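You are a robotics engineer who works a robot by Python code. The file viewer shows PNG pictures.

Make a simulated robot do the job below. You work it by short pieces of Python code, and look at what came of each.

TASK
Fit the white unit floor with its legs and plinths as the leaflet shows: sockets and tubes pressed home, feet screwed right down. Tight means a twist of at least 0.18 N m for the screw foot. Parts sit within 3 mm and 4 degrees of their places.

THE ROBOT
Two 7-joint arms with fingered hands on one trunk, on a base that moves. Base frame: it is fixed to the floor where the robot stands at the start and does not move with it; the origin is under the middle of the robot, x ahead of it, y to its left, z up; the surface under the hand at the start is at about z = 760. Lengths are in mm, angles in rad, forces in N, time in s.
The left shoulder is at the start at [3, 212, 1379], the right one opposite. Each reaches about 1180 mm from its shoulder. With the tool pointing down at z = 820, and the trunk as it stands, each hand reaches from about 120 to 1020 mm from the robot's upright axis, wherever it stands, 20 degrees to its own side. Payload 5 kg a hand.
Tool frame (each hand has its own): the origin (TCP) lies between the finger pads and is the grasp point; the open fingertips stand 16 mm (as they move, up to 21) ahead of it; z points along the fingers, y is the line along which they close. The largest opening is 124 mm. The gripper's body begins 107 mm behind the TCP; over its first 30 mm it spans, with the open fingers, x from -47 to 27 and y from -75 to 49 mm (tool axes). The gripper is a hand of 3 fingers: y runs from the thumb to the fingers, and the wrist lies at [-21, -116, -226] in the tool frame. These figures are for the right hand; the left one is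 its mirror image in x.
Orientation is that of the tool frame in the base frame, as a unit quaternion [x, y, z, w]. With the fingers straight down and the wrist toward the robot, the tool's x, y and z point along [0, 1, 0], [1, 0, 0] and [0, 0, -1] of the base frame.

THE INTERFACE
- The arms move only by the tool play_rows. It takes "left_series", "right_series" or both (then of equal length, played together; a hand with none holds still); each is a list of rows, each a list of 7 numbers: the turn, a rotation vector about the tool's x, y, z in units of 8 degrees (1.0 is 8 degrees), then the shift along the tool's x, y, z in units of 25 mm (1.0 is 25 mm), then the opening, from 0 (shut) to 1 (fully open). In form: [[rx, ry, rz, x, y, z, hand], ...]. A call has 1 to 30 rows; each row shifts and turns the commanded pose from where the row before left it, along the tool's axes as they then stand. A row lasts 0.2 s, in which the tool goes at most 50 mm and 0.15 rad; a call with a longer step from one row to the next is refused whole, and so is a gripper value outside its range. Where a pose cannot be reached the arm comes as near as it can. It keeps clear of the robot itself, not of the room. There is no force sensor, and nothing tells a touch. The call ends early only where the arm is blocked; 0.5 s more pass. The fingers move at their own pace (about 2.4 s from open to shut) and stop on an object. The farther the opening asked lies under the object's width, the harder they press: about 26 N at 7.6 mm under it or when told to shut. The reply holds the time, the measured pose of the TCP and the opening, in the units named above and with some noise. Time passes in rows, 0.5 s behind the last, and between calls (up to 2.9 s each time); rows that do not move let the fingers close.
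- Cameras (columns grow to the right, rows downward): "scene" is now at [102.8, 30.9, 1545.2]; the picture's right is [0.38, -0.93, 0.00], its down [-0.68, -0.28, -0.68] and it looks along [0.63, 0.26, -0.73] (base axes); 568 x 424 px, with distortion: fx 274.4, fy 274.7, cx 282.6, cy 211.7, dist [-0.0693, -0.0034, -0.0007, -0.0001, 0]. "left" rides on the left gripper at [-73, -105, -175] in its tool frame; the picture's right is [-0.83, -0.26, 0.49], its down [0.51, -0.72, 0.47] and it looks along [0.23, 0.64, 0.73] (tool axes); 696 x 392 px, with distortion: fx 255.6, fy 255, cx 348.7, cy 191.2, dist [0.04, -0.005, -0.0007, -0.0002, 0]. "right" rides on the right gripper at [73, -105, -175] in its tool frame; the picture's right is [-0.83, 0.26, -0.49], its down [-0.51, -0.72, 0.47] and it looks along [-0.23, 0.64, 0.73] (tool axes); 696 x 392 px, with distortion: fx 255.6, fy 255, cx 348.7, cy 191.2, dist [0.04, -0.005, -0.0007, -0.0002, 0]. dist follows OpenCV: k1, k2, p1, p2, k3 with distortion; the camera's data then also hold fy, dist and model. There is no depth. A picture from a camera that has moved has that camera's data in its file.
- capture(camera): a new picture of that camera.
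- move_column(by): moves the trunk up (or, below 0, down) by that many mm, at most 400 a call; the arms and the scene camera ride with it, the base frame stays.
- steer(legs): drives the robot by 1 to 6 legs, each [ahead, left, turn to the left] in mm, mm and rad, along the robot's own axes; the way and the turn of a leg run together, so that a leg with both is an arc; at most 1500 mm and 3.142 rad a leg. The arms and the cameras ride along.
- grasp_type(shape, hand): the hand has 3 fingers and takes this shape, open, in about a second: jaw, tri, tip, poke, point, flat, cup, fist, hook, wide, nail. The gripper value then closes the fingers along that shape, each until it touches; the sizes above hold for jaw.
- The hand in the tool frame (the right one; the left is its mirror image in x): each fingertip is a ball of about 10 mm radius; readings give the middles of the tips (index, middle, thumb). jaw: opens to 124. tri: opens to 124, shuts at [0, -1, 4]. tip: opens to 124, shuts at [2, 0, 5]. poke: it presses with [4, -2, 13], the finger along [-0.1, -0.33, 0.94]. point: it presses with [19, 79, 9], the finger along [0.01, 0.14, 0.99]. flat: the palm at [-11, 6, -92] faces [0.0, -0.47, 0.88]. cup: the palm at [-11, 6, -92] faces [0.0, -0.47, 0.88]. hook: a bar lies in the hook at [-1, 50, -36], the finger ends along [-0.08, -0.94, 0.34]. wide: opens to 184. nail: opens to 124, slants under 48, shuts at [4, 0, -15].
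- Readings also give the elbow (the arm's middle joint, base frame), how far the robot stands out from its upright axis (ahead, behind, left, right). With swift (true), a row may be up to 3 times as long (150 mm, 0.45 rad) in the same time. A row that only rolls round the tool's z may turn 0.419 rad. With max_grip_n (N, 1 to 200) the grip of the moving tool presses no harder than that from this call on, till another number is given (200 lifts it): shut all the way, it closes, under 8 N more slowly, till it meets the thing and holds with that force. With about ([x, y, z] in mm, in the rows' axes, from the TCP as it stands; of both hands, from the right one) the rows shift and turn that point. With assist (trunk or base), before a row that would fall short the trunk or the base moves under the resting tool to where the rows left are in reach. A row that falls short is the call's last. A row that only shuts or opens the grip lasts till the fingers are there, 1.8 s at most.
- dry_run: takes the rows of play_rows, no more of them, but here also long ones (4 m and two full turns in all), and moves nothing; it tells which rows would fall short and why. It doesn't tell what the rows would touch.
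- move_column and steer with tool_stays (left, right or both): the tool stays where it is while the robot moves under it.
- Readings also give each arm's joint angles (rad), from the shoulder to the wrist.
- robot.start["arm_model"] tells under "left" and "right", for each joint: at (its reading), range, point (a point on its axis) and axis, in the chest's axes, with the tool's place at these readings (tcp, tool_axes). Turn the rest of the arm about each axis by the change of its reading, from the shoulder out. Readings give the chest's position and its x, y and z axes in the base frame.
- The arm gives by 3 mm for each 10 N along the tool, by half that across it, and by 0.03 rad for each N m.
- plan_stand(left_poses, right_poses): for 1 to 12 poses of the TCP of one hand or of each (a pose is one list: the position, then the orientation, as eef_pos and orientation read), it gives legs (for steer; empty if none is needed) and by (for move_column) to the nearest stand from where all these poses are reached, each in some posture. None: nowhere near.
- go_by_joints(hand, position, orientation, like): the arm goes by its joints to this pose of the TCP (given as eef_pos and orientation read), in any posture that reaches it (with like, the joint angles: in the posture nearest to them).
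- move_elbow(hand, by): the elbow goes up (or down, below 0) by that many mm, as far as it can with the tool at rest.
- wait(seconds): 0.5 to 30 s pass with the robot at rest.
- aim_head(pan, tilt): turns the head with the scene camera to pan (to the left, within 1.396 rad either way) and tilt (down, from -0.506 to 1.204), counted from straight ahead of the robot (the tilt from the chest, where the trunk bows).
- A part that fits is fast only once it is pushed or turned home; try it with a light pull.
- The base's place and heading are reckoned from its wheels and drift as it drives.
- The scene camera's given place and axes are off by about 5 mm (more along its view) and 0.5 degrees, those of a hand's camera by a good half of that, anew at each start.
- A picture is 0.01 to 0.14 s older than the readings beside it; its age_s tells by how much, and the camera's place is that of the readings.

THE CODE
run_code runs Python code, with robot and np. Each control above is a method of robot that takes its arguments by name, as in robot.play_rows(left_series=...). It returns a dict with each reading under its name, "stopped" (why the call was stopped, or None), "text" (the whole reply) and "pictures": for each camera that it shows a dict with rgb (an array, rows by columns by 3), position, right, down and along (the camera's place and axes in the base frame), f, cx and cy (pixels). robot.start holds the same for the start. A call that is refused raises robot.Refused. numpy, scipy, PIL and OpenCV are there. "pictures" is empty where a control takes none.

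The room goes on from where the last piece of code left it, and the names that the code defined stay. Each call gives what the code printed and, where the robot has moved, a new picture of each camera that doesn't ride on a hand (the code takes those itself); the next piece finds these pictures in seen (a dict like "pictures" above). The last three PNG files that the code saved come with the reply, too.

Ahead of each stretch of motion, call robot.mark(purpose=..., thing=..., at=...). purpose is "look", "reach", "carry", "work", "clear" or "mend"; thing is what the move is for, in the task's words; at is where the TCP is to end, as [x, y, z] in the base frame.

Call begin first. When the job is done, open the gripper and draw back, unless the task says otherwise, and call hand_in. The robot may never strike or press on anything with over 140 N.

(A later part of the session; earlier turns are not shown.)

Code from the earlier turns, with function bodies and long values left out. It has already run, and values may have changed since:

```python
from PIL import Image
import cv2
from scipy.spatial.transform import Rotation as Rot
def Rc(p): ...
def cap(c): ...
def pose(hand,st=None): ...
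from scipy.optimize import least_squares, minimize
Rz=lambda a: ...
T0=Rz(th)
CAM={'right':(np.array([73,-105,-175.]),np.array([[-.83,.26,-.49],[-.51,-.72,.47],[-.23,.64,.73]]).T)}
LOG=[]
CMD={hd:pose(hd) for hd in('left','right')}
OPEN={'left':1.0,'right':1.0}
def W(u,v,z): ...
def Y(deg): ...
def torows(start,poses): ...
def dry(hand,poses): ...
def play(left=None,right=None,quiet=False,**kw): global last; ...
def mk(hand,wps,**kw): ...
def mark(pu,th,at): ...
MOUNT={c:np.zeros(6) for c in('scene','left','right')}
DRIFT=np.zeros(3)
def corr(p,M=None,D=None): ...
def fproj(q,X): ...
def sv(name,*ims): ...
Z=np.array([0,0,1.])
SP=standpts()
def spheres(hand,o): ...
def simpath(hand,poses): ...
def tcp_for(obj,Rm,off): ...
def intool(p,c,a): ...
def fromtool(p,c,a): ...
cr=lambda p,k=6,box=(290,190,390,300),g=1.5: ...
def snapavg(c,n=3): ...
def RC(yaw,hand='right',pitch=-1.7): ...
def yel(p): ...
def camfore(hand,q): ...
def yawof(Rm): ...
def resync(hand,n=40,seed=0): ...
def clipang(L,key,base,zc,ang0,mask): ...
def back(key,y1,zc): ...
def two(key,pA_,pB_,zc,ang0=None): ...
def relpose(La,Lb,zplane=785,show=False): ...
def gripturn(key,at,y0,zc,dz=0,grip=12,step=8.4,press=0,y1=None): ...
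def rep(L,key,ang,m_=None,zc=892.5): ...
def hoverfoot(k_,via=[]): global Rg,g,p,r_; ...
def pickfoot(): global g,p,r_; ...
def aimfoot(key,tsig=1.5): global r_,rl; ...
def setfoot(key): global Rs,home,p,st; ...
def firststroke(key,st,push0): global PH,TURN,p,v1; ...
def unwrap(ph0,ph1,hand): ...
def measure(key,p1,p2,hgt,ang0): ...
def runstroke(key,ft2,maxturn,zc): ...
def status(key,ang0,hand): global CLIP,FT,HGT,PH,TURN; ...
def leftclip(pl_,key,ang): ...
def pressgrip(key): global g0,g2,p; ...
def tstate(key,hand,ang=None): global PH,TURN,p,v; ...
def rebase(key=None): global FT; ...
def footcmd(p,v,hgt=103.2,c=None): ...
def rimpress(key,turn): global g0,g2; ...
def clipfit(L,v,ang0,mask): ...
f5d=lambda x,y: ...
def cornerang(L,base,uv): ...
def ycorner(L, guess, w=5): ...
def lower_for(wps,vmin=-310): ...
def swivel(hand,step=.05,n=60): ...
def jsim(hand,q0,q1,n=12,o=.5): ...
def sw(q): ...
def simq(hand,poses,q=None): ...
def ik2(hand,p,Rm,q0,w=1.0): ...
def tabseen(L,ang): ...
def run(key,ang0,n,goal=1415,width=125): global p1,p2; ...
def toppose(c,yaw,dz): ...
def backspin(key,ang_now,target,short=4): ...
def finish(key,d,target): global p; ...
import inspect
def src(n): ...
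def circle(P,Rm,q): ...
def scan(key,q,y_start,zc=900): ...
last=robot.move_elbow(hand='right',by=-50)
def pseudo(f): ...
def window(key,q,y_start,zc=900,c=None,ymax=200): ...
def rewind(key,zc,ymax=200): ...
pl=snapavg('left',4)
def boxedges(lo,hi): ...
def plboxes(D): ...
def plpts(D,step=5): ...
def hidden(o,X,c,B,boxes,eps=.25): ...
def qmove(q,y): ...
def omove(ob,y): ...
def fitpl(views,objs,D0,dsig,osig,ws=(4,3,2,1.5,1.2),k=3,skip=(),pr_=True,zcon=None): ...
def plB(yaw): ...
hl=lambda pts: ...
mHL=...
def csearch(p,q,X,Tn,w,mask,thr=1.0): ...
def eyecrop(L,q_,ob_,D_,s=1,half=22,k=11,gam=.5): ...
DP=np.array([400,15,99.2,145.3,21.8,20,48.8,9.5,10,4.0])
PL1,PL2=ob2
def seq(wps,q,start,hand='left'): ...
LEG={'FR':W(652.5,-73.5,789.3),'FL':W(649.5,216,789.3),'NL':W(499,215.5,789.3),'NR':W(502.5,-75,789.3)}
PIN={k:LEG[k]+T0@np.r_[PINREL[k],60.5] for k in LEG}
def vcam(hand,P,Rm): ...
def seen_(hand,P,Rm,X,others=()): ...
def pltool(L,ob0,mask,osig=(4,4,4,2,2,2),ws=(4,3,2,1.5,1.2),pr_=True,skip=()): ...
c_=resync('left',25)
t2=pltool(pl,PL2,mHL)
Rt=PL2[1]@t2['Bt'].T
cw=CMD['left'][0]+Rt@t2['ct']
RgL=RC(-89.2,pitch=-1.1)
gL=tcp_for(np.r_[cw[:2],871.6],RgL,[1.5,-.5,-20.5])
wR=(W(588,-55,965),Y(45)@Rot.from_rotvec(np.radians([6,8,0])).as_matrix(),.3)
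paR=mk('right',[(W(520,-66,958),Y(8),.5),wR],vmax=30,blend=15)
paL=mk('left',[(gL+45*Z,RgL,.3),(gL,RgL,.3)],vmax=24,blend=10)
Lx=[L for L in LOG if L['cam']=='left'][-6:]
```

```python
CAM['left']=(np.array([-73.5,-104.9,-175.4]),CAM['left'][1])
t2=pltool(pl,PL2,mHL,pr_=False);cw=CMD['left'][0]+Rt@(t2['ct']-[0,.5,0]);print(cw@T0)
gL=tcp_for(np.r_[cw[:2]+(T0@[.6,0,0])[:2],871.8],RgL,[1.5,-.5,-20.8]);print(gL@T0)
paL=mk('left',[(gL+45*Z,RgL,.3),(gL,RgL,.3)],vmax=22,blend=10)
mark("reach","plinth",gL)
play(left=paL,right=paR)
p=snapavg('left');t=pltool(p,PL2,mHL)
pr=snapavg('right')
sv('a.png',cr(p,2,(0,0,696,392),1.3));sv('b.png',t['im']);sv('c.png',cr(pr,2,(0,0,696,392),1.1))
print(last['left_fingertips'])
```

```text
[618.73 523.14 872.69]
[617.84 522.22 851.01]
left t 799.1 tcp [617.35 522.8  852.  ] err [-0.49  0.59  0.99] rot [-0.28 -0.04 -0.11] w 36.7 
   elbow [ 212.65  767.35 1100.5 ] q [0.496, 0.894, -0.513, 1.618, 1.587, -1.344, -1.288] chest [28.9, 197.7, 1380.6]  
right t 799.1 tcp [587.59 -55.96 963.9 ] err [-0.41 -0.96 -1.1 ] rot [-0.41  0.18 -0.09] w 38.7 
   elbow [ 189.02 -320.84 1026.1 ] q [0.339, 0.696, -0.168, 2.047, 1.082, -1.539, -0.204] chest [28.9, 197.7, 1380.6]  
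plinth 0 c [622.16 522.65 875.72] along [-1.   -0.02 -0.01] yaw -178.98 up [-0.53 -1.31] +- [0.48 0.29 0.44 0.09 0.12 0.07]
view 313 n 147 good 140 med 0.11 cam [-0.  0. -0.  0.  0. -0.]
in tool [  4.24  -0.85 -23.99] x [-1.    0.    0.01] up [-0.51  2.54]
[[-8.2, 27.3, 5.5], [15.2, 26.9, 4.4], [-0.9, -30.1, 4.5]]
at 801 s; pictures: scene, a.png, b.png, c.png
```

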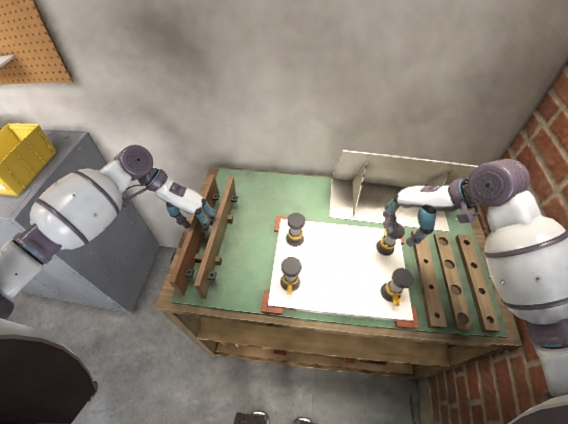

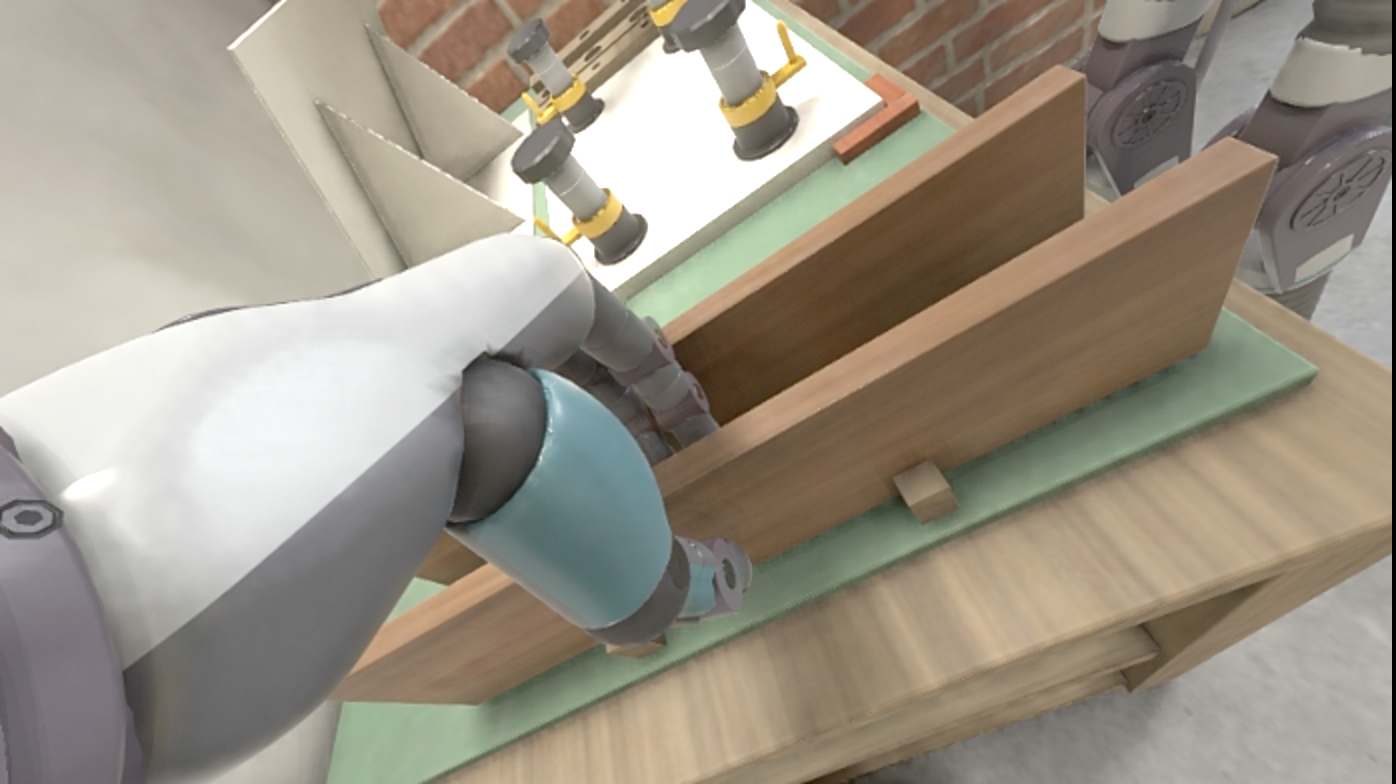

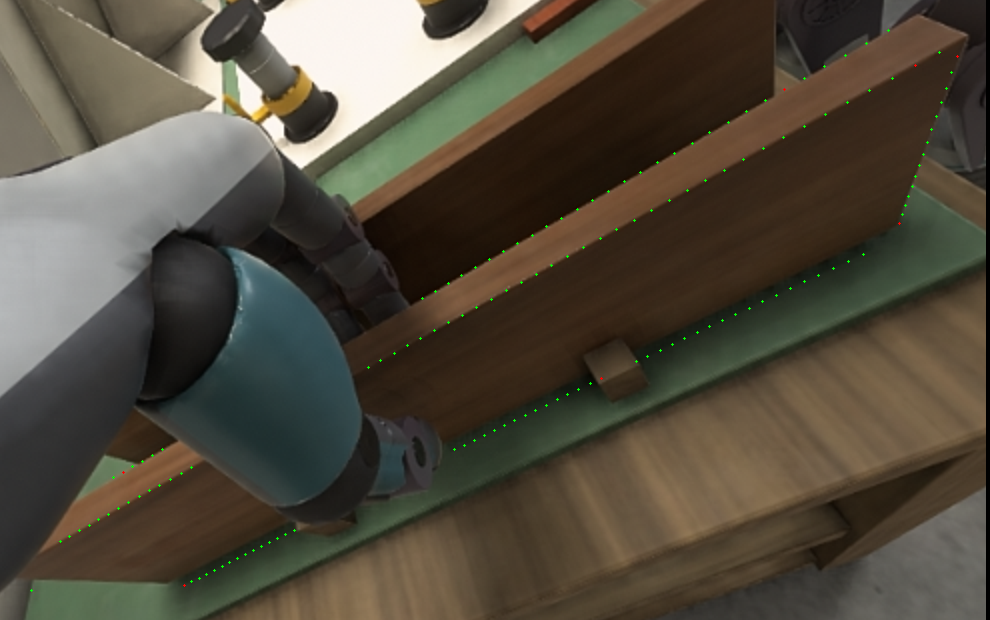

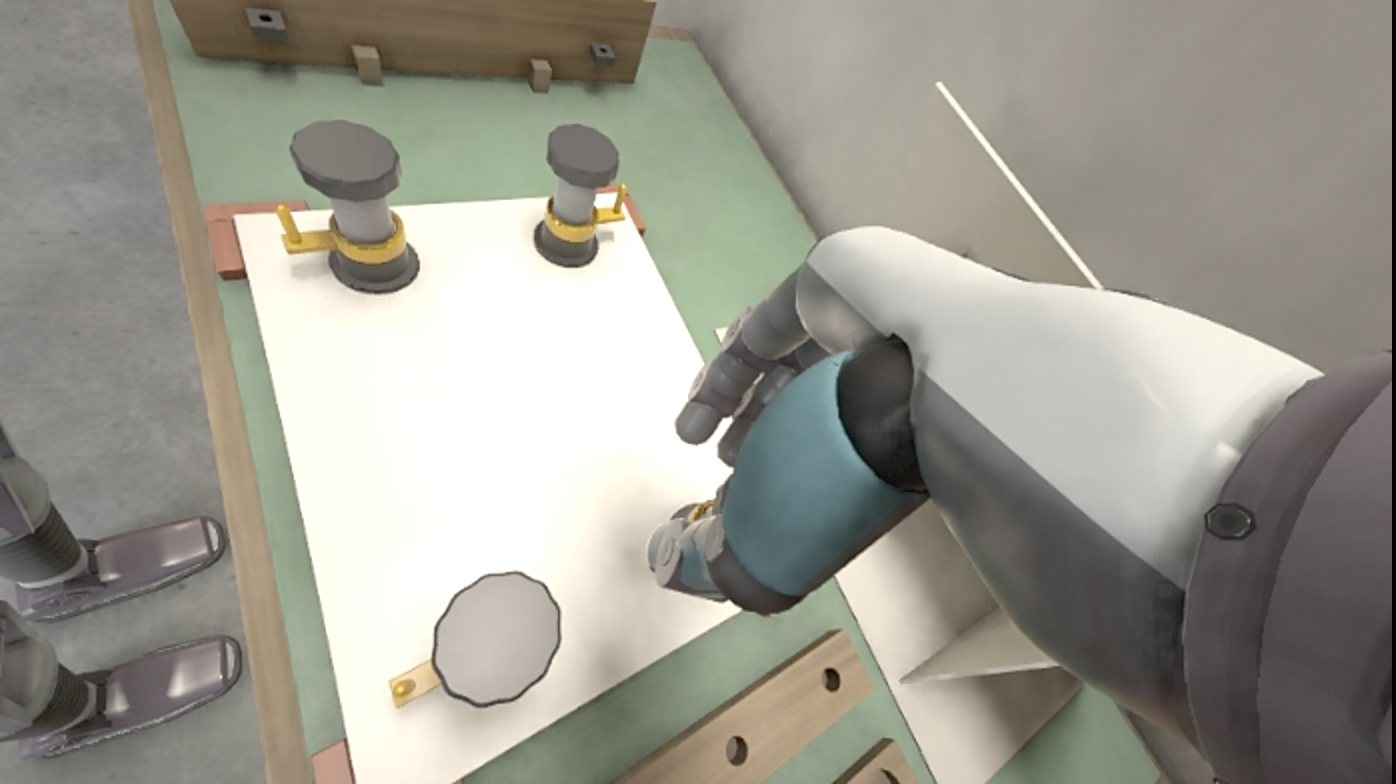

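```python
t=pltool(p,PL2,mHL,osig=(3,2,1,.4,.3,.5),ws=(3,2,1.5,1.2))
P0,R0=CMD['left']
play(left=[(P0,R0,0)],max_grip_n=200,quiet=True)
mark("carry","plinth",W(441.5,70,868))
pa=mk('left',[(P0+34*Z,R0,0)],vmax=9)
play(left=pa)
p=snapavg('left');t=pltool(p,(PL2[0]+34*Z,PL2[1]),mHL,osig=(3,2,2,2,1,1),ws=(5,4,3,2,1.5,1.2))
sv('a.png',t['im']);print(last['left_fingertips'])
```

```text
plinth 0 c [622.15 521.71 874.27] along [-1.   -0.01 -0.  ] yaw -179.16 up [-0.24 -1.45] +- [0.45 0.33 0.5  0.09 0.11 0.07]
view 313 n 147 good 138 med 0.1 cam [-0.  0. -0. -0.  0.  0.]
in tool [  4.21   0.06 -22.51] x [-1.  0.  0.] up [-0.22  2.68]
left t 803.7 tcp [617.24 522.71 885.2 ] err [-0.6   0.5   0.19] rot [-0.04  0.07 -0.22] w 6.9 
   elbow [ 215.86  776.56 1111.8 ] q [0.515, 0.92, -0.497, 1.667, 1.6, -1.372, -1.239] chest [29.6, 198.5, 1380.8]  
plinth 0 c [617.76 524.36 905.23] along [-1.   -0.02 -0.03] yaw -179.11 up [-1.97  1.37] +- [0.46 0.15 0.25 0.06 0.11 0.06]
view 315 n 167 good 153 med 0.19 cam [ 0. -0.  0. -0.  0.  0.]
in tool [  0.29  -1.79 -21.31] x [-1.    0.    0.03] up [-1.99 -0.32]
[[-7.6, 12.3, 5.2], [16.6, 12.6, 3.9], [-0.2, -17.4, 4.0]]
at 804 s; pictures: scene, a.png
```

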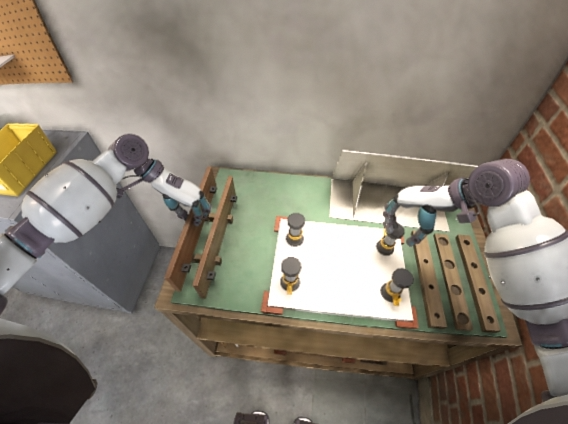

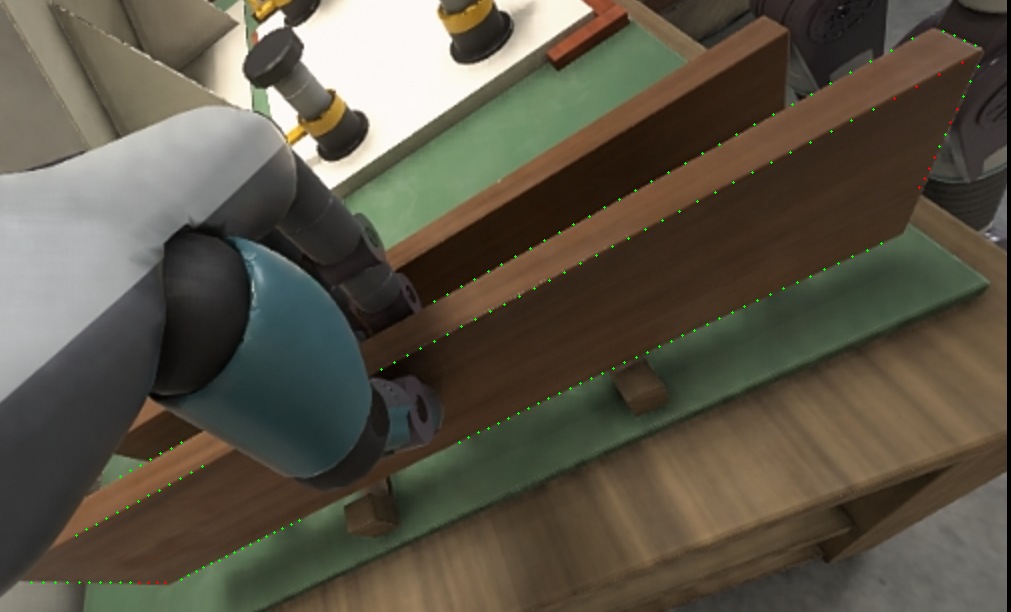

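```python
mHL2=[hl([(0,390),(160,320),(370,280),(490,232),(560,232),(600,275),(650,330),(705,410),(705,445),(665,465),(668,505),(715,505),(730,550),(715,585),(655,595),(625,625),(580,625),(450,535),(400,620),(330,700),(220,784),(0,784)])]
t=pltool(p,(t['c'],t['B']),mHL2,osig=(4,3,3,3,2,2),ws=(3,2.5,2,1.5,1.2,1.2))
ps=snapavg('scene',3)
D_,o_,ims,_=fitpl([(p,mHL2,[1,1,1,.2,.2,.2]),(ps,[],[4,4,4,.4,.4,.4])],[(t['c'],t['B']),PL1],DP,[1e-3]*10,[3,3,3,2,2,1],ws=(5,4,3,2,1.5,1.2))
sv('a.png',t['im']);sv('b.png',ims[1]);sv('c.png',cr(p,5,(280,170,420,330),1.6))
```

```text
plinth 0 c [617.66 524.33 905.2 ] along [-1.   -0.02 -0.03] yaw -179.10 up [-2.    1.39] +- [0.45 0.15 0.23 0.06 0.11 0.06]
view 315 n 184 good 165 med 0.18 cam [ 0.  0.  0.  0. -0.  0.]
in tool [  0.19  -1.77 -21.28] x [-1.    0.    0.04] up [-2.01 -0.34]
plinth 0 c [616.42 522.56 900.08] along [-1.   -0.01 -0.03] yaw -179.22 up [-1.67  0.21] +- [1.06 1.   0.95 0.17 0.18 0.17]
plinth 1 c [619.23 455.14 867.03] along [-1.   -0.01 -0.  ] yaw -179.20 up [-0.15  0.1 ] +- [1.12 1.06 1.   0.21 0.19 0.17]
view 315 n 259 good 254 med 0.1 cam [ 0.47  0.33  0.61  0.44 -0.18  0.14]
view 316 n 675 good 636 med 0.1 cam [-2.67  4.79  7.39 -0.91  0.12  0.21]
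at 804 s; pictures: a.png, b.png, c.png
```

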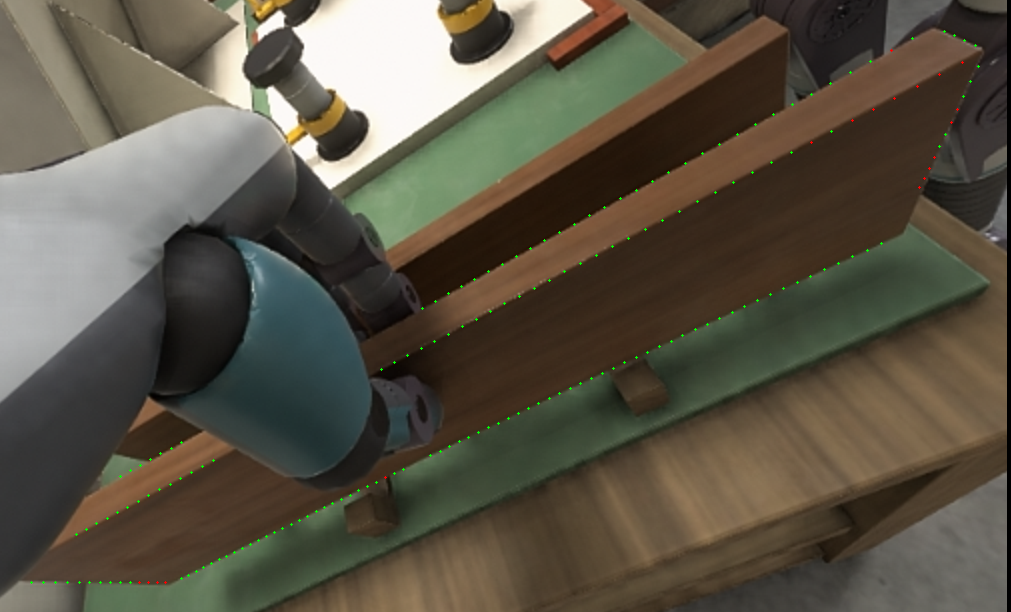

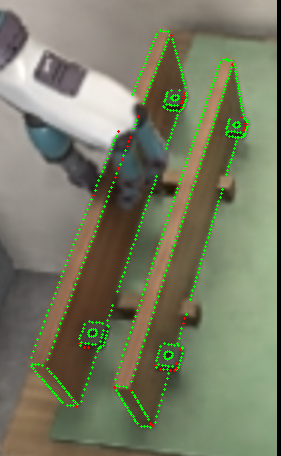

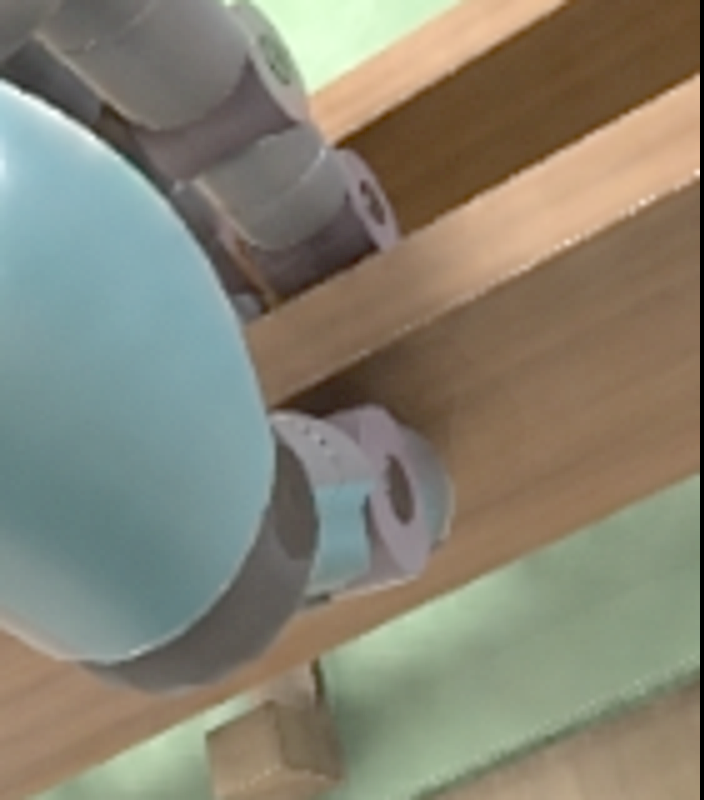

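```python
Bt=t['Bt'].copy();ct=t['ct'].copy()
# blend with the two-camera estimate
Bt2=np.stack([intool(p,o_[0][0],o_[0][1][:,i])[1] for i in range(3)],1);print(np.degrees(Bt2[:,2])[:2],Bt2[:,0])
Bt=Bt@Rot.from_rotvec(Rot.from_matrix(Bt.T@Bt2).as_rotvec()*.5).as_matrix();print(np.degrees(Bt[:,2])[:2])
def hold(c,B): Rm=B@Bt.T;return c-Rm@ct,Rm
def plsurf():
    X=[]
    for lo,hi in plboxes(DP):
        for A,B in boxedges(lo,hi):
            n=int(np.linalg.norm(B-A)/5)+2;X+=list(A+(B-A)*np.linspace(0,1,n)[:,None])
    for x in np.arange(-200,201,8):
        for z in np.arange(-95,0,10): X+=[[x,7.5,z],[x,-7.5,z]]
    return np.array(X)
PS=plsurf()
def cyl(X,c,r,z0,z1):
    dr=np.linalg.norm((X-c)[:,:2],axis=1)-r;dz=np.maximum(z0-X[:,2],X[:,2]-z1);return np.where((dr>0)&(dz>0),np.hypot(dr,dz),np.maximum(dr,dz)).min()
def boxd(X,ob_):
    Xl=(X-ob_[0])@ob_[1];return min(np.linalg.norm(np.maximum(0,np.maximum(lo-Xl,Xl-hi)),axis=1).min() for lo,hi in plboxes(DP))
def plclear(pa,others,hand2=None):
    out=[]
    for (Pa,Ra,_),(Pb,Rb,_) in zip(pa[:-1],pa[1:]):
        for s in(.5,1):
            P_=Pa+(Pb-Pa)*s;Rm=Ra@Rot.from_rotvec(Rot.from_matrix(Ra.T@Rb).as_rotvec()*s).as_matrix();X=(PS@Bt.T+ct)@Rm.T+P_
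            r=[min(cyl(X,b,26.5,884,894.5) for b in LEG.values()),min(cyl(X,b,3.5,800,850) for b in PIN.values()),min(cyl(X,b,23,789,830) for b in LEG.values()),min([boxd(X,o) for o in others]+[999]),np.linalg.norm((X@T0)[::7,None]-SP[None],axis=2).min(),X[:,2].min()-789.3]
            if hand2:
                A_=spheres(hand2,OPEN[hand2]);Wp=A_[:,:3]@CMD[hand2][1].T+CMD[hand2][0];r.append((np.linalg.norm(X[::3,None]-Wp[None],axis=2)-A_[:,3]).min())
            out.append(r)
    return np.array(out).round()
cN=(PIN['NL']+PIN['NR'])/2;yN=np.degrees(np.arctan2(*((PIN['NR']-PIN['NL'])@T0)[1::-1]));print(cN@T0,yN,np.linalg.norm(PIN['NR']-PIN['NL']))
def npose(u,v_,ztop,yaw): return (*hold(W(u,v_,ztop),plB(yaw)),0)
BN=plB(yN);hov=np.r_[(cN-BN[:,1]*(17.5+8))[:2],920.5]
wps=[npose(617,523,1000,180.8),npose(580,470,1016,200),npose(490,380,1014,245),npose(432,290,985,270.8),npose(428,170,940,270.8),(*hold(hov,BN),0)]
pa=mk('left',wps,vmax=34,wmax=.11,blend=30);sm=simpath('left',pa);print(len(pa),sm[:,8].min())
C=plclear([(*CMD['left'],0)]+pa,[PL1],'right');print('foot,pin,leg,P1,stand,panel,righthand',C.min(0),C.argmin(0))
for a,s_ in zip(pa,sm): print((a[0]@T0).round(),round(yawof(a[1])),s_[:3].round(),s_[8].round(2),camfore('left',s_[3:10]))
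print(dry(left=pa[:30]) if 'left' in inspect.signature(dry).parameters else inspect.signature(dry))
```

```text
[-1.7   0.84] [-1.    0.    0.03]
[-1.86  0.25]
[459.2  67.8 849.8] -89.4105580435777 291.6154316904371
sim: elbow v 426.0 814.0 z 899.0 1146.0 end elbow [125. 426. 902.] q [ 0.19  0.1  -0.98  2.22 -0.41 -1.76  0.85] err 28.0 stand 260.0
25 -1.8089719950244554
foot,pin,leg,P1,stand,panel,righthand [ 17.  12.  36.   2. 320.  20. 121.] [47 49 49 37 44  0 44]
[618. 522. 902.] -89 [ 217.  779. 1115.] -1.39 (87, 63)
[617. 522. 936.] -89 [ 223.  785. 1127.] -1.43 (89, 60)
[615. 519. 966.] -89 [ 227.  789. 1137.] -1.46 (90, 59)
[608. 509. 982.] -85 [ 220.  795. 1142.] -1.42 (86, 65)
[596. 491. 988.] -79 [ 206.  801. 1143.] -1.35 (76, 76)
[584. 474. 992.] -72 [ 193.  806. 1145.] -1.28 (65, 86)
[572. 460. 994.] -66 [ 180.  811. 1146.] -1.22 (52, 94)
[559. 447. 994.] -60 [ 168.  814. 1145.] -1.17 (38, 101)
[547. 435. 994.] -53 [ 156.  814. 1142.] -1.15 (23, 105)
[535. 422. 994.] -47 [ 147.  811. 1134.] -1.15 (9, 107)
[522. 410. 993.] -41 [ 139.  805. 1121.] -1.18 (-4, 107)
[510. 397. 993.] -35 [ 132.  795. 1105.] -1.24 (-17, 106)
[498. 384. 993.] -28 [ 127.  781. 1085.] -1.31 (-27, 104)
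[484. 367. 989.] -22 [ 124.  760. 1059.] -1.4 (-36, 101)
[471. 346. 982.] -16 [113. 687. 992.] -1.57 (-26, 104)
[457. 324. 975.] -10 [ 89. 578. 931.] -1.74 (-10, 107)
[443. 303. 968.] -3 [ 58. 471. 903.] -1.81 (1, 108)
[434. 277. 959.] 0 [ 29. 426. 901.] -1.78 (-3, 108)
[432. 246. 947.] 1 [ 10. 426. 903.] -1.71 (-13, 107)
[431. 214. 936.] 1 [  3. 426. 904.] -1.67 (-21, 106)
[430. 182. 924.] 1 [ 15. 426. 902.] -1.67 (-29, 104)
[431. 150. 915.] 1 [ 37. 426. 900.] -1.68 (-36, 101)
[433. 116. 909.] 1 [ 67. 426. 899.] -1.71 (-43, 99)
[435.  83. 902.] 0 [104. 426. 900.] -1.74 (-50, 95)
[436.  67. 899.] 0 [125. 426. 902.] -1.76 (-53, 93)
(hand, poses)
at 804 s; pictures: none, as the robot has not moved
```

```python
pseudo(dry)
def npose(u,v_,ztop,yaw,pit=0): return (*hold(W(u,v_,ztop),plB(yaw)@Rot.from_rotvec([np.radians(pit),0,0]).as_matrix()),0)
def trypath(wps,others=[PL1],hand='left',hand2='right',verbose=True,**kw):
    pa=mk(hand,wps,**kw);sm=simpath(hand,pa);C=plclear([(*CMD[hand],0)]+pa,others,hand2);print(len(pa),'foot,pin,leg,other,stand,panel,hand2',C.min(0),C.argmin(0)//2)
    if verbose:
        for a,s_ in zip(pa,sm): print((a[0]@T0).round(),round(yawof(a[1])),s_[:3].round(),'q4 %.2f q6 %.2f err %.1f'%(s_[6],s_[8],s_[10]),camfore(hand,s_[3:10]))
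    return pa
wps=[npose(617,523,1000,180.8),npose(590,450,1012,205),npose(540,300,1010,255,3),npose(490,150,1008,270.8,6),npose(440,85,1000,270.8,8),npose(428,70,955,270.8,4),(*hold(hov,BN),0)]
pa=trypath(wps,vmax=34,wmax=.11,blend=25)
print(robot.dry_run(left_series=torows(CMD['left'],pa[:30]))['text'][:900])
```

```text
robot dry_run () BUILD_MAP hand '_series' + torows + NULL CMD hand [] poses ()2 BUILD_MAP DICT_MERGE CALL_FUNCTION_EX ->r; print + NULL len + NULL poses ()1 r 'text' [] ()2 r RETURN_VALUE
sim: elbow v 451.0 797.0 z 911.0 1140.0 end elbow [169. 453. 911.] q [ 0.29  0.16 -1.06  2.22 -0.33 -1.81  0.97] err 0.0 stand 242.0
26 foot,pin,leg,other,stand,panel,hand2 [  7.  11.  36.  30. 276.  20.  61.] [22 24 25  0 18  0 20]
[618. 522. 901.] -89 [ 217.  779. 1115.] q4 1.69 q6 -1.39 err 0.0 (87, 63)
[617. 522. 934.] -89 [ 223.  784. 1126.] q4 1.72 q6 -1.43 err 0.0 (89, 60)
[616. 520. 965.] -89 [ 228.  789. 1136.] q4 1.75 q6 -1.46 err 0.0 (90, 58)
[612. 509. 980.] -85 [ 225.  792. 1140.] q4 1.80 q6 -1.44 err 0.0 (87, 63)
[605. 491. 984.] -79 [ 215.  795. 1138.] q4 1.87 q6 -1.37 err 0.0 (78, 74)
[599. 473. 987.] -73 [ 207.  797. 1136.] q4 1.94 q6 -1.30 err 0.0 (68, 83)
[592. 455. 989.] -67 [ 200.  797. 1133.] q4 2.01 q6 -1.25 err 0.0 (56, 92)
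[586. 436. 991.] -61 [ 194.  795. 1127.] q4 2.07 q6 -1.22 err 0.0 (43, 99)
[581. 418. 990.] -55 [ 189.  791. 1118.] q4 2.13 q6 -1.20 err 0.0 (29, 104)
[575. 400. 990.] -49 [ 185.  783. 1105.] q4 2.19 q6 -1.20 err 0.0 (16, 106)
[569. 382. 990.] -43 [ 183.  771. 1088.] q4 2.24 q6 -1.22 err 0.0 (3, 108)
[563. 364. 990.] -37 [ 183.  755. 1069.] q4 2.29 q6 -1.27 err 0.0 (-9, 107)
[558. 345. 989.] -31 [ 184.  736. 1049.] q4 2.33 q6 -1.33 err 0.0 (-19, 106)
[552. 327. 989.] -25 [ 186.  713. 1028.] q4 2.37 q6 -1.41 err 0.0 (-28, 104)
[546. 309. 989.] -19 [ 188.  687. 1008.] q4 2.40 q6 -1.49 err 0.0 (-35, 102)
[538. 285. 989.] -14 [193. 656. 988.] q4 2.42 q6 -1.57 err 0.0 (-40, 100)
[528. 254. 988.] -10 [200. 622. 970.] q4 2.43 q6 -1.65 err 0.0 (-43, 99)
[518. 223. 988.] -7 [205. 587. 955.] q4 2.43 q6 -1.72 err 0.0 (-45, 98)
[508. 192. 988.] -4 [210. 550. 943.] q4 2.42 q6 -1.78 err 0.0 (-46, 97)
[497. 161. 987.] -1 [212. 515. 933.] q4 2.40 q6 -1.84 err 0.0 (-47, 97)
[482. 133. 985.] 1 [210. 488. 927.] q4 2.38 q6 -1.87 err 0.0 (-48, 96)
[462. 107. 982.] 1 [205. 469. 922.] q4 2.37 q6 -1.89 err 0.0 (-49, 96)
[445.  85. 972.] 1 [196. 454. 918.] q4 2.35 q6 -1.89 err 0.0 (-51, 95)
[436.  74. 946.] 1 [183. 451. 914.] q4 2.31 q6 -1.86 err 0.0 (-54, 93)
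[434.  68. 915.] 1 [172. 452. 912.] q4 2.25 q6 -1.83 err 0.0 (-58, 91)
[436.  67. 899.] 0 [169. 453. 911.] q4 2.22 q6 -1.81 err 0.0 (-59, 90)
every row is in reach
left fingertips at the last pose, as now bent (base frame): [[438.0, 107.0, 895.0], [435.0, 131.0, 895.0], [408.0, 111.0, 895.0]]
at 804 s; pictures: scene
```

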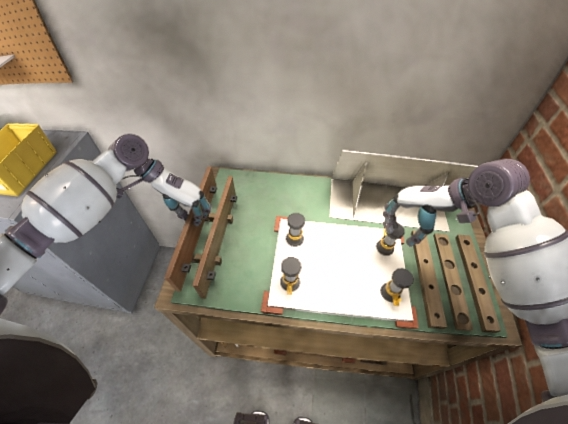

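```python
wps=[npose(617,523,1004,180.8),npose(590,450,1016,205),npose(540,300,1014,255,3),npose(490,150,1012,270.8,6),npose(428,78,1010,270.8,8),npose(424,68,950,270.8,3),(*hold(hov,BN),0)]
pa=trypath(wps,vmax=34,wmax=.11,blend=22,verbose=False)
tx=robot.dry_run(left_series=torows(CMD['left'],pa[:30]))['text'];print(tx[:200])
assert 'every row is in reach' in tx and len(pa)<=30
play(left=pa)
p=snapavg('left');pr=snapavg('right')
sv('a.png',cr(p,2,(0,0,696,392),1.1));sv('b.png',cr(pr,2,(0,0,696,392),1.1))
```

```text
sim: elbow v 445.0 798.0 z 913.0 1141.0 end elbow [174. 456. 913.] q [ 0.3   0.17 -1.07  2.22 -0.33 -1.81  0.98] err 0.0 stand 243.0
26 foot,pin,leg,other,stand,panel,hand2 [ 15.  12.  36.  30. 276.  20.  59.] [25 25 25  0 15  0 19]
every row is in reach
left fingertips at the last pose, as now bent (base frame): [[438.0, 107.0, 895.0], [435.0, 131.0, 895.0], [408.0, 111.0, 896.0]]
left t 809.4 tcp [435.21  67.48 898.1 ] err [-0.36  0.81 -1.14] rot [0.07 0.19 0.  ] w 7.5 
   elbow [191.58 466.27 920.1 ] q [0.342, 0.194, -1.098, 2.224, -0.29, -1.827, 1.03] chest [29.0, 198.3, 1381.1]
at 809 s; pictures: scene, a.png, b.png
```

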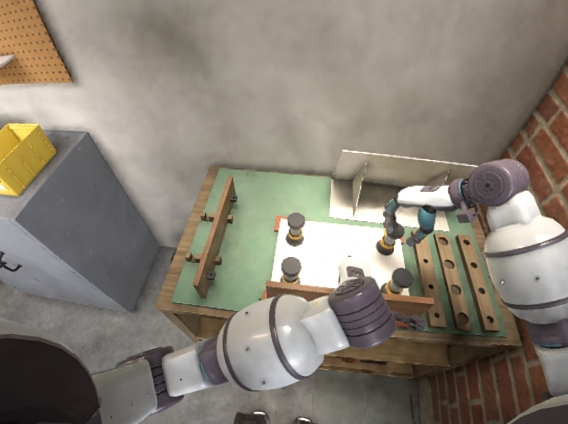

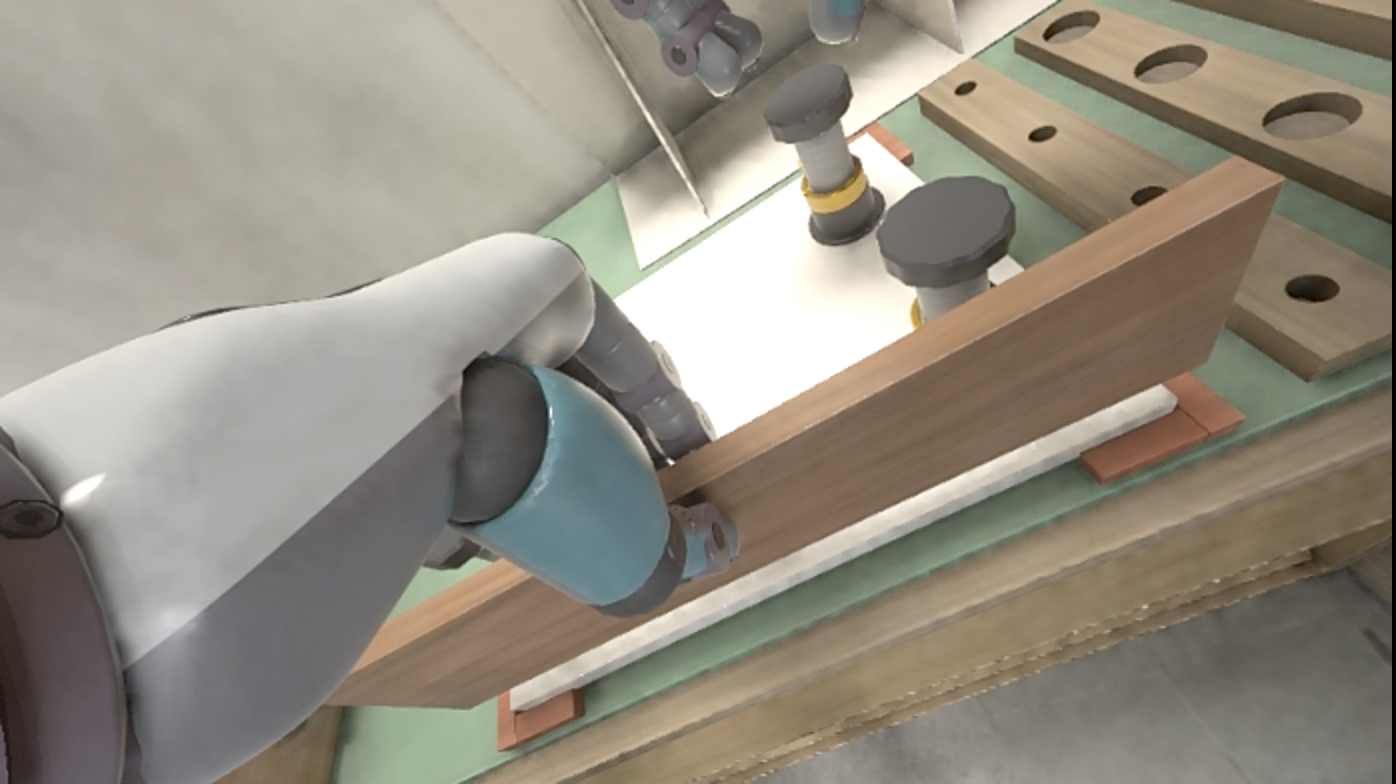

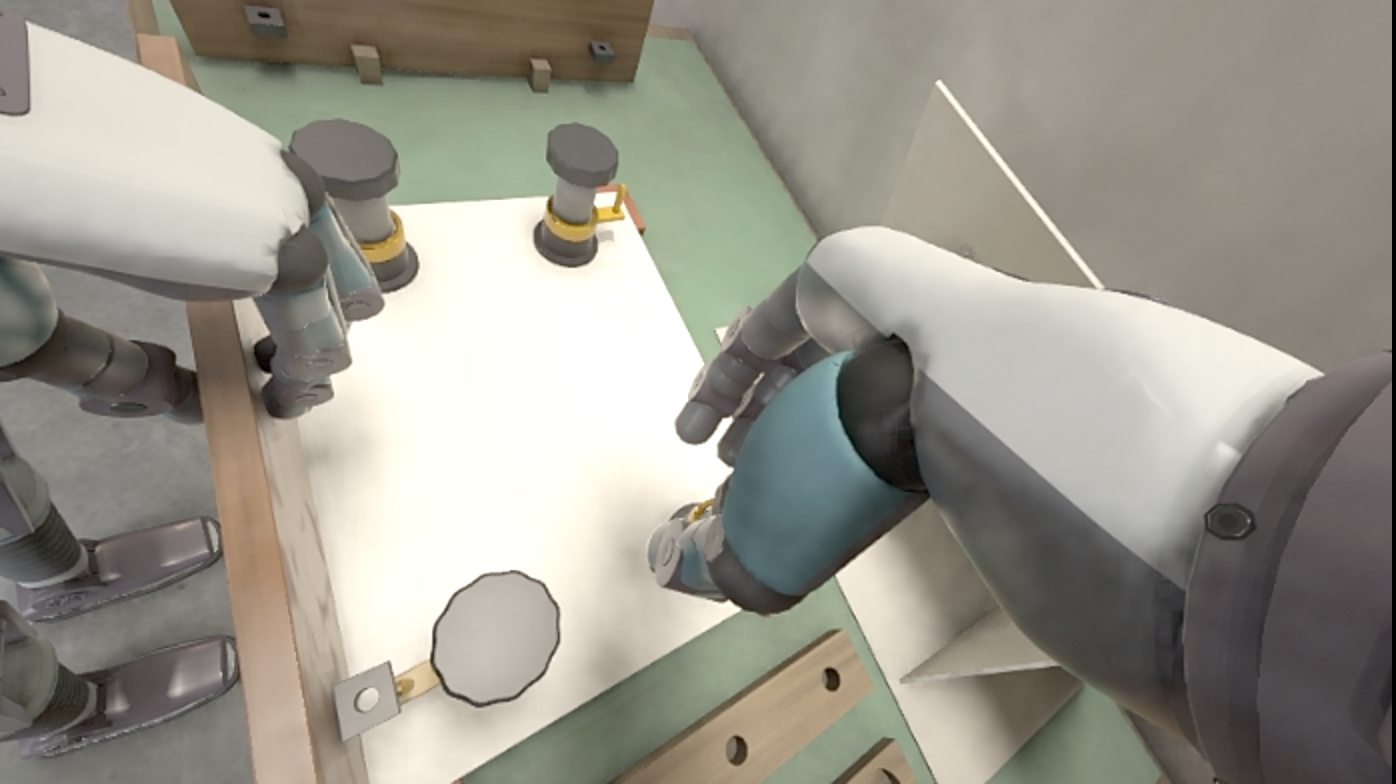

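```python
def boxpts(lo,hi,ns):
    X=[];Tn=[];I=[]
    for e,(A,B) in enumerate(boxedges(np.array(lo,float),np.array(hi,float))):
        n=ns[e//4]
        for t_ in(np.arange(n)+1)/(n+1): X.append(A+(B-A)*t_);Tn.append(np.eye(3)[e//4]);I.append(e)
    return np.array(X),np.array(Tn),np.array(I)
def plobj(c,B,sig=(4,4,4,2,2,2),views=None): return dict(c=c,B=B,P=plpts(DP),boxes=plboxes(DP),sig=sig,name='plinth',views=views)
cP=np.mean(list(LEG.values()),0);BP=T0@Rz(np.radians(.82))
PB=(np.array([-150,-200,-16.5]),np.array([150,200,0.]))
def panobj(sig=(.01,.01,.01,.01,.01,.01)): return dict(c=cP,B=BP,P=boxpts(*PB,[50,66,2]),boxes=[PB],sig=sig,name='panel',views=None)
def fitsc(views,objs,ws=(4,3,2,1.5,1.2),k=2,pr_=True):
    nv,no=len(views),len(objs);x=np.zeros(6*no+6*nv);qs=[v_[3] if len(v_)>3 else corr(v_[0]) for v_ in views];sig=np.concatenate([o['sig'] for o in objs]+[v_[2] for v_ in views]).astype(float)
    un=lambda x:([omove((o['c'],o['B']),x[6*i:6*i+6]) for i,o in enumerate(objs)],[qmove(qs[i],x[6*no+6*i:6*no+6*i+6]) for i in range(nv)])
    for w in ws:
        ob,qq=un(x);data=[]
        for iv in range(nv):
            act=[i for i,o in enumerate(objs) if o['views'] is None or iv in o['views']]
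            for i in act:
                c,B=ob[i];X,Tn,I=objs[i]['P'];Xw=X@B.T+c;o0=qq[iv]['position'];vis=((Xw-o0)@qq[iv]['along']>40)
                for j in act: vis&=~hidden(o0,Xw,*ob[j],objs[j]['boxes'])
                if objs[i]['name']!='clip':
                    d=Xw-o0
                    for b in LEG.values():
                        for z,r in((894.5,28),(884,28),(865,18),(845,18),(825,25),(810,24),(795,30)):
                            t_=(z-o0[2])/d[:,2];vis&=~((t_<1)&(t_>0)&(np.linalg.norm((o0+d*t_[:,None]-b)[:,:2],axis=1)<r))
                ix=np.where(vis)[0]
                if len(ix)==0: continue
                m,nn,ok=csearch(views[iv][0],qq[iv],Xw[ix],Tn[ix]@B.T,w,views[iv][1],thr=1.3)
                if ok.any(): data.append((iv,i,ix[ok],m[ok],nn[ok]))
        def f(x,det=False):
            ob,qq=un(x);r=[]
            for iv,i,ix,m,nn in data:
                e=((fproj(qq[iv],objs[i]['P'][0][ix]@ob[i][1].T+ob[i][0])-m)*nn).sum(1);r.append(e if det else np.sign(e)*np.sqrt(np.log1p((e/.4)**2)))
            return r if det else np.concatenate(r+[x/sig])
        o=least_squares(f,x,x_scale=np.minimum(sig,1),max_nfev=15);x=o.x
    ob,qq=un(x);R_=f(x,True);sd=np.sqrt(np.diag(np.linalg.inv(o.jac.T@o.jac)));ims=[]
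    if pr_:
        for i,(c,B) in enumerate(ob): print(objs[i]['name'],'c',c@T0,'yaw %.2f'%np.degrees(np.arctan2(*(B[:,0]@T0)[1::-1])),'up',np.degrees(B[:,2]@T0)[:2],'+-',sd[6*i:6*i+6])
    for iv in range(nv):
        rg=views[iv][0]['rgb'];im=np.ascontiguousarray(np.array(Image.fromarray(rg).resize((rg.shape[1]*k,rg.shape[0]*k),Image.BICUBIC)));al=[];ee=[]
        for (jv,i,ix,m,nn),e in zip(data,R_):
            if jv!=iv: continue
            uv=(fproj(qq[iv],objs[i]['P'][0][ix]@ob[i][1].T+ob[i][0])+.5)*k-.5;al.append(uv);ee.append(e)
            for a,b in zip(uv,e): cv2.circle(im,(int(round(a[0])),int(round(a[1]))),1,(0,200,0) if abs(b)<.6 else (255,0,0),-1)
        al=np.concatenate(al);lo=np.maximum(al.min(0)-30,0).astype(int);hi=(al.max(0)+30).astype(int);ims.append(im[lo[1]:hi[1],lo[0]:hi[0]]);ee=np.concatenate(ee)
        if pr_: print('view',views[iv][0].get('id'),'n',len(ee),'good',(abs(ee)<.6).sum(),'med',np.median(abs(ee)).round(2),'cam',x[6*no+6*iv:6*no+6*iv+6])
    return ob,qq,ims
pr0=LOG[314];print(pr0['cam'])
mLH=[hl([(0,10),(30,20),(290,150),(330,200),(385,300),(375,320),(352,325),(350,365),(330,400),(290,420),(260,405),(250,345),(250,305),(120,295),(0,260)]),hl([(0,260),(50,290),(180,355),(205,375),(205,425),(90,415),(0,380)])]
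mHR2=[hl([(1392,350),(1320,375),(1230,325),(1030,280),(900,228),(840,228),(800,270),(735,310),(675,420),(680,445),(715,445),(720,480),(680,500),(645,550),(660,590),(760,615),(810,595),(925,495),(1000,620),(1180,720),(1220,784),(1392,784)])]
cm_=CMD['left'];ob0=(cm_[0]+cm_[1]@ct,cm_[1]@Bt);CS2=[2,2,2,.4,.4,.4]
ob,qq,ims=fitsc([(p,mHL2,CS2),(pr,mHR2+mLH,CS2),(pr0,mHR2,CS2)],[plobj(*ob0,views=(0,1)),panobj()],ws=(6,4,3,2,1.5,1.2))
sv('a.png',ims[0]);sv('b.png',ims[1],ims[2]);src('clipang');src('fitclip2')
```

```text
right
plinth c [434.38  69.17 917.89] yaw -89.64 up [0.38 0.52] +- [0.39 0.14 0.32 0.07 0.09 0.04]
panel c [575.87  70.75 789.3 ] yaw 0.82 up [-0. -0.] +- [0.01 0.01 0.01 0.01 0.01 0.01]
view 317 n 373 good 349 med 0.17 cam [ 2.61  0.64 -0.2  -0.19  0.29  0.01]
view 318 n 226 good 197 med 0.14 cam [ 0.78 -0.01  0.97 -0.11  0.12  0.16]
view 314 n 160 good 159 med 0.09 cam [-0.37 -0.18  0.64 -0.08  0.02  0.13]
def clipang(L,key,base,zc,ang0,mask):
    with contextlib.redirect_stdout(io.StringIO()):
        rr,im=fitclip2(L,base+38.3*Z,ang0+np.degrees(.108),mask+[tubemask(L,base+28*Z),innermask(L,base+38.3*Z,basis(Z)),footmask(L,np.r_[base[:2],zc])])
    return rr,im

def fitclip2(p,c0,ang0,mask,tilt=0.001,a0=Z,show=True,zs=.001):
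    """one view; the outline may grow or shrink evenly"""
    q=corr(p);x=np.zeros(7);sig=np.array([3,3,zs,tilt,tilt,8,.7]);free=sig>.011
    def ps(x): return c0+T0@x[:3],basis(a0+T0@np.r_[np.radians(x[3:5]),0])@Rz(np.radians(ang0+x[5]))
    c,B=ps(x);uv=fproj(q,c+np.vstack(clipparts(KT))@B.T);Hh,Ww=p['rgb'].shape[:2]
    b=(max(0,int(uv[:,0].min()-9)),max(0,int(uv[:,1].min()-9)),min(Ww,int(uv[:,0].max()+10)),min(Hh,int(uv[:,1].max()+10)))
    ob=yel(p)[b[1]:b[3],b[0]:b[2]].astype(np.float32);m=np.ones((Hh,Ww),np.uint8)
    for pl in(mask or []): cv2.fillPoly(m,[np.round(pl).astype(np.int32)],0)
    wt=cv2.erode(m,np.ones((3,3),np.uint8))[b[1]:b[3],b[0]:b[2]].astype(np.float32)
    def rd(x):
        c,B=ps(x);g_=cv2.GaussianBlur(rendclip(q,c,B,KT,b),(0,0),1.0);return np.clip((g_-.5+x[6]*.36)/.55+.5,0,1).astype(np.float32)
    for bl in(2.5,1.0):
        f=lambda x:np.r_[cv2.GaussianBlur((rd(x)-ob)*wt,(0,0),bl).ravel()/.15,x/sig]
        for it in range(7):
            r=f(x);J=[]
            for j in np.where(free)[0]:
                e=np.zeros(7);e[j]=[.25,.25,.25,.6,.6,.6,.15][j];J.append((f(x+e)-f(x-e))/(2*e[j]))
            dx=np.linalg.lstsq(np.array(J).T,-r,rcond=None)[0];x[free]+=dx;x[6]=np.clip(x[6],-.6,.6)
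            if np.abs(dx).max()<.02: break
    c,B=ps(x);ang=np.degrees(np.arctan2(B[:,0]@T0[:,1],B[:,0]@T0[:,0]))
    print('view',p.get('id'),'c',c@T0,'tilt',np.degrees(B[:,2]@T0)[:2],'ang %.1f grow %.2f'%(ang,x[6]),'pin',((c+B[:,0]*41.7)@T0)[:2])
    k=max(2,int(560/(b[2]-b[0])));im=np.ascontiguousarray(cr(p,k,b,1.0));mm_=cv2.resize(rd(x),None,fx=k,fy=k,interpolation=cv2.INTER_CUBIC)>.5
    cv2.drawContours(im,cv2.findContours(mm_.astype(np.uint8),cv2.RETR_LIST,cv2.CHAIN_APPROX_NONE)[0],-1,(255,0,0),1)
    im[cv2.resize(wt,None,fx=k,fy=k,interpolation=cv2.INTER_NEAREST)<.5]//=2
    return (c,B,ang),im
at 809 s; pictures: a.png, b.png
```

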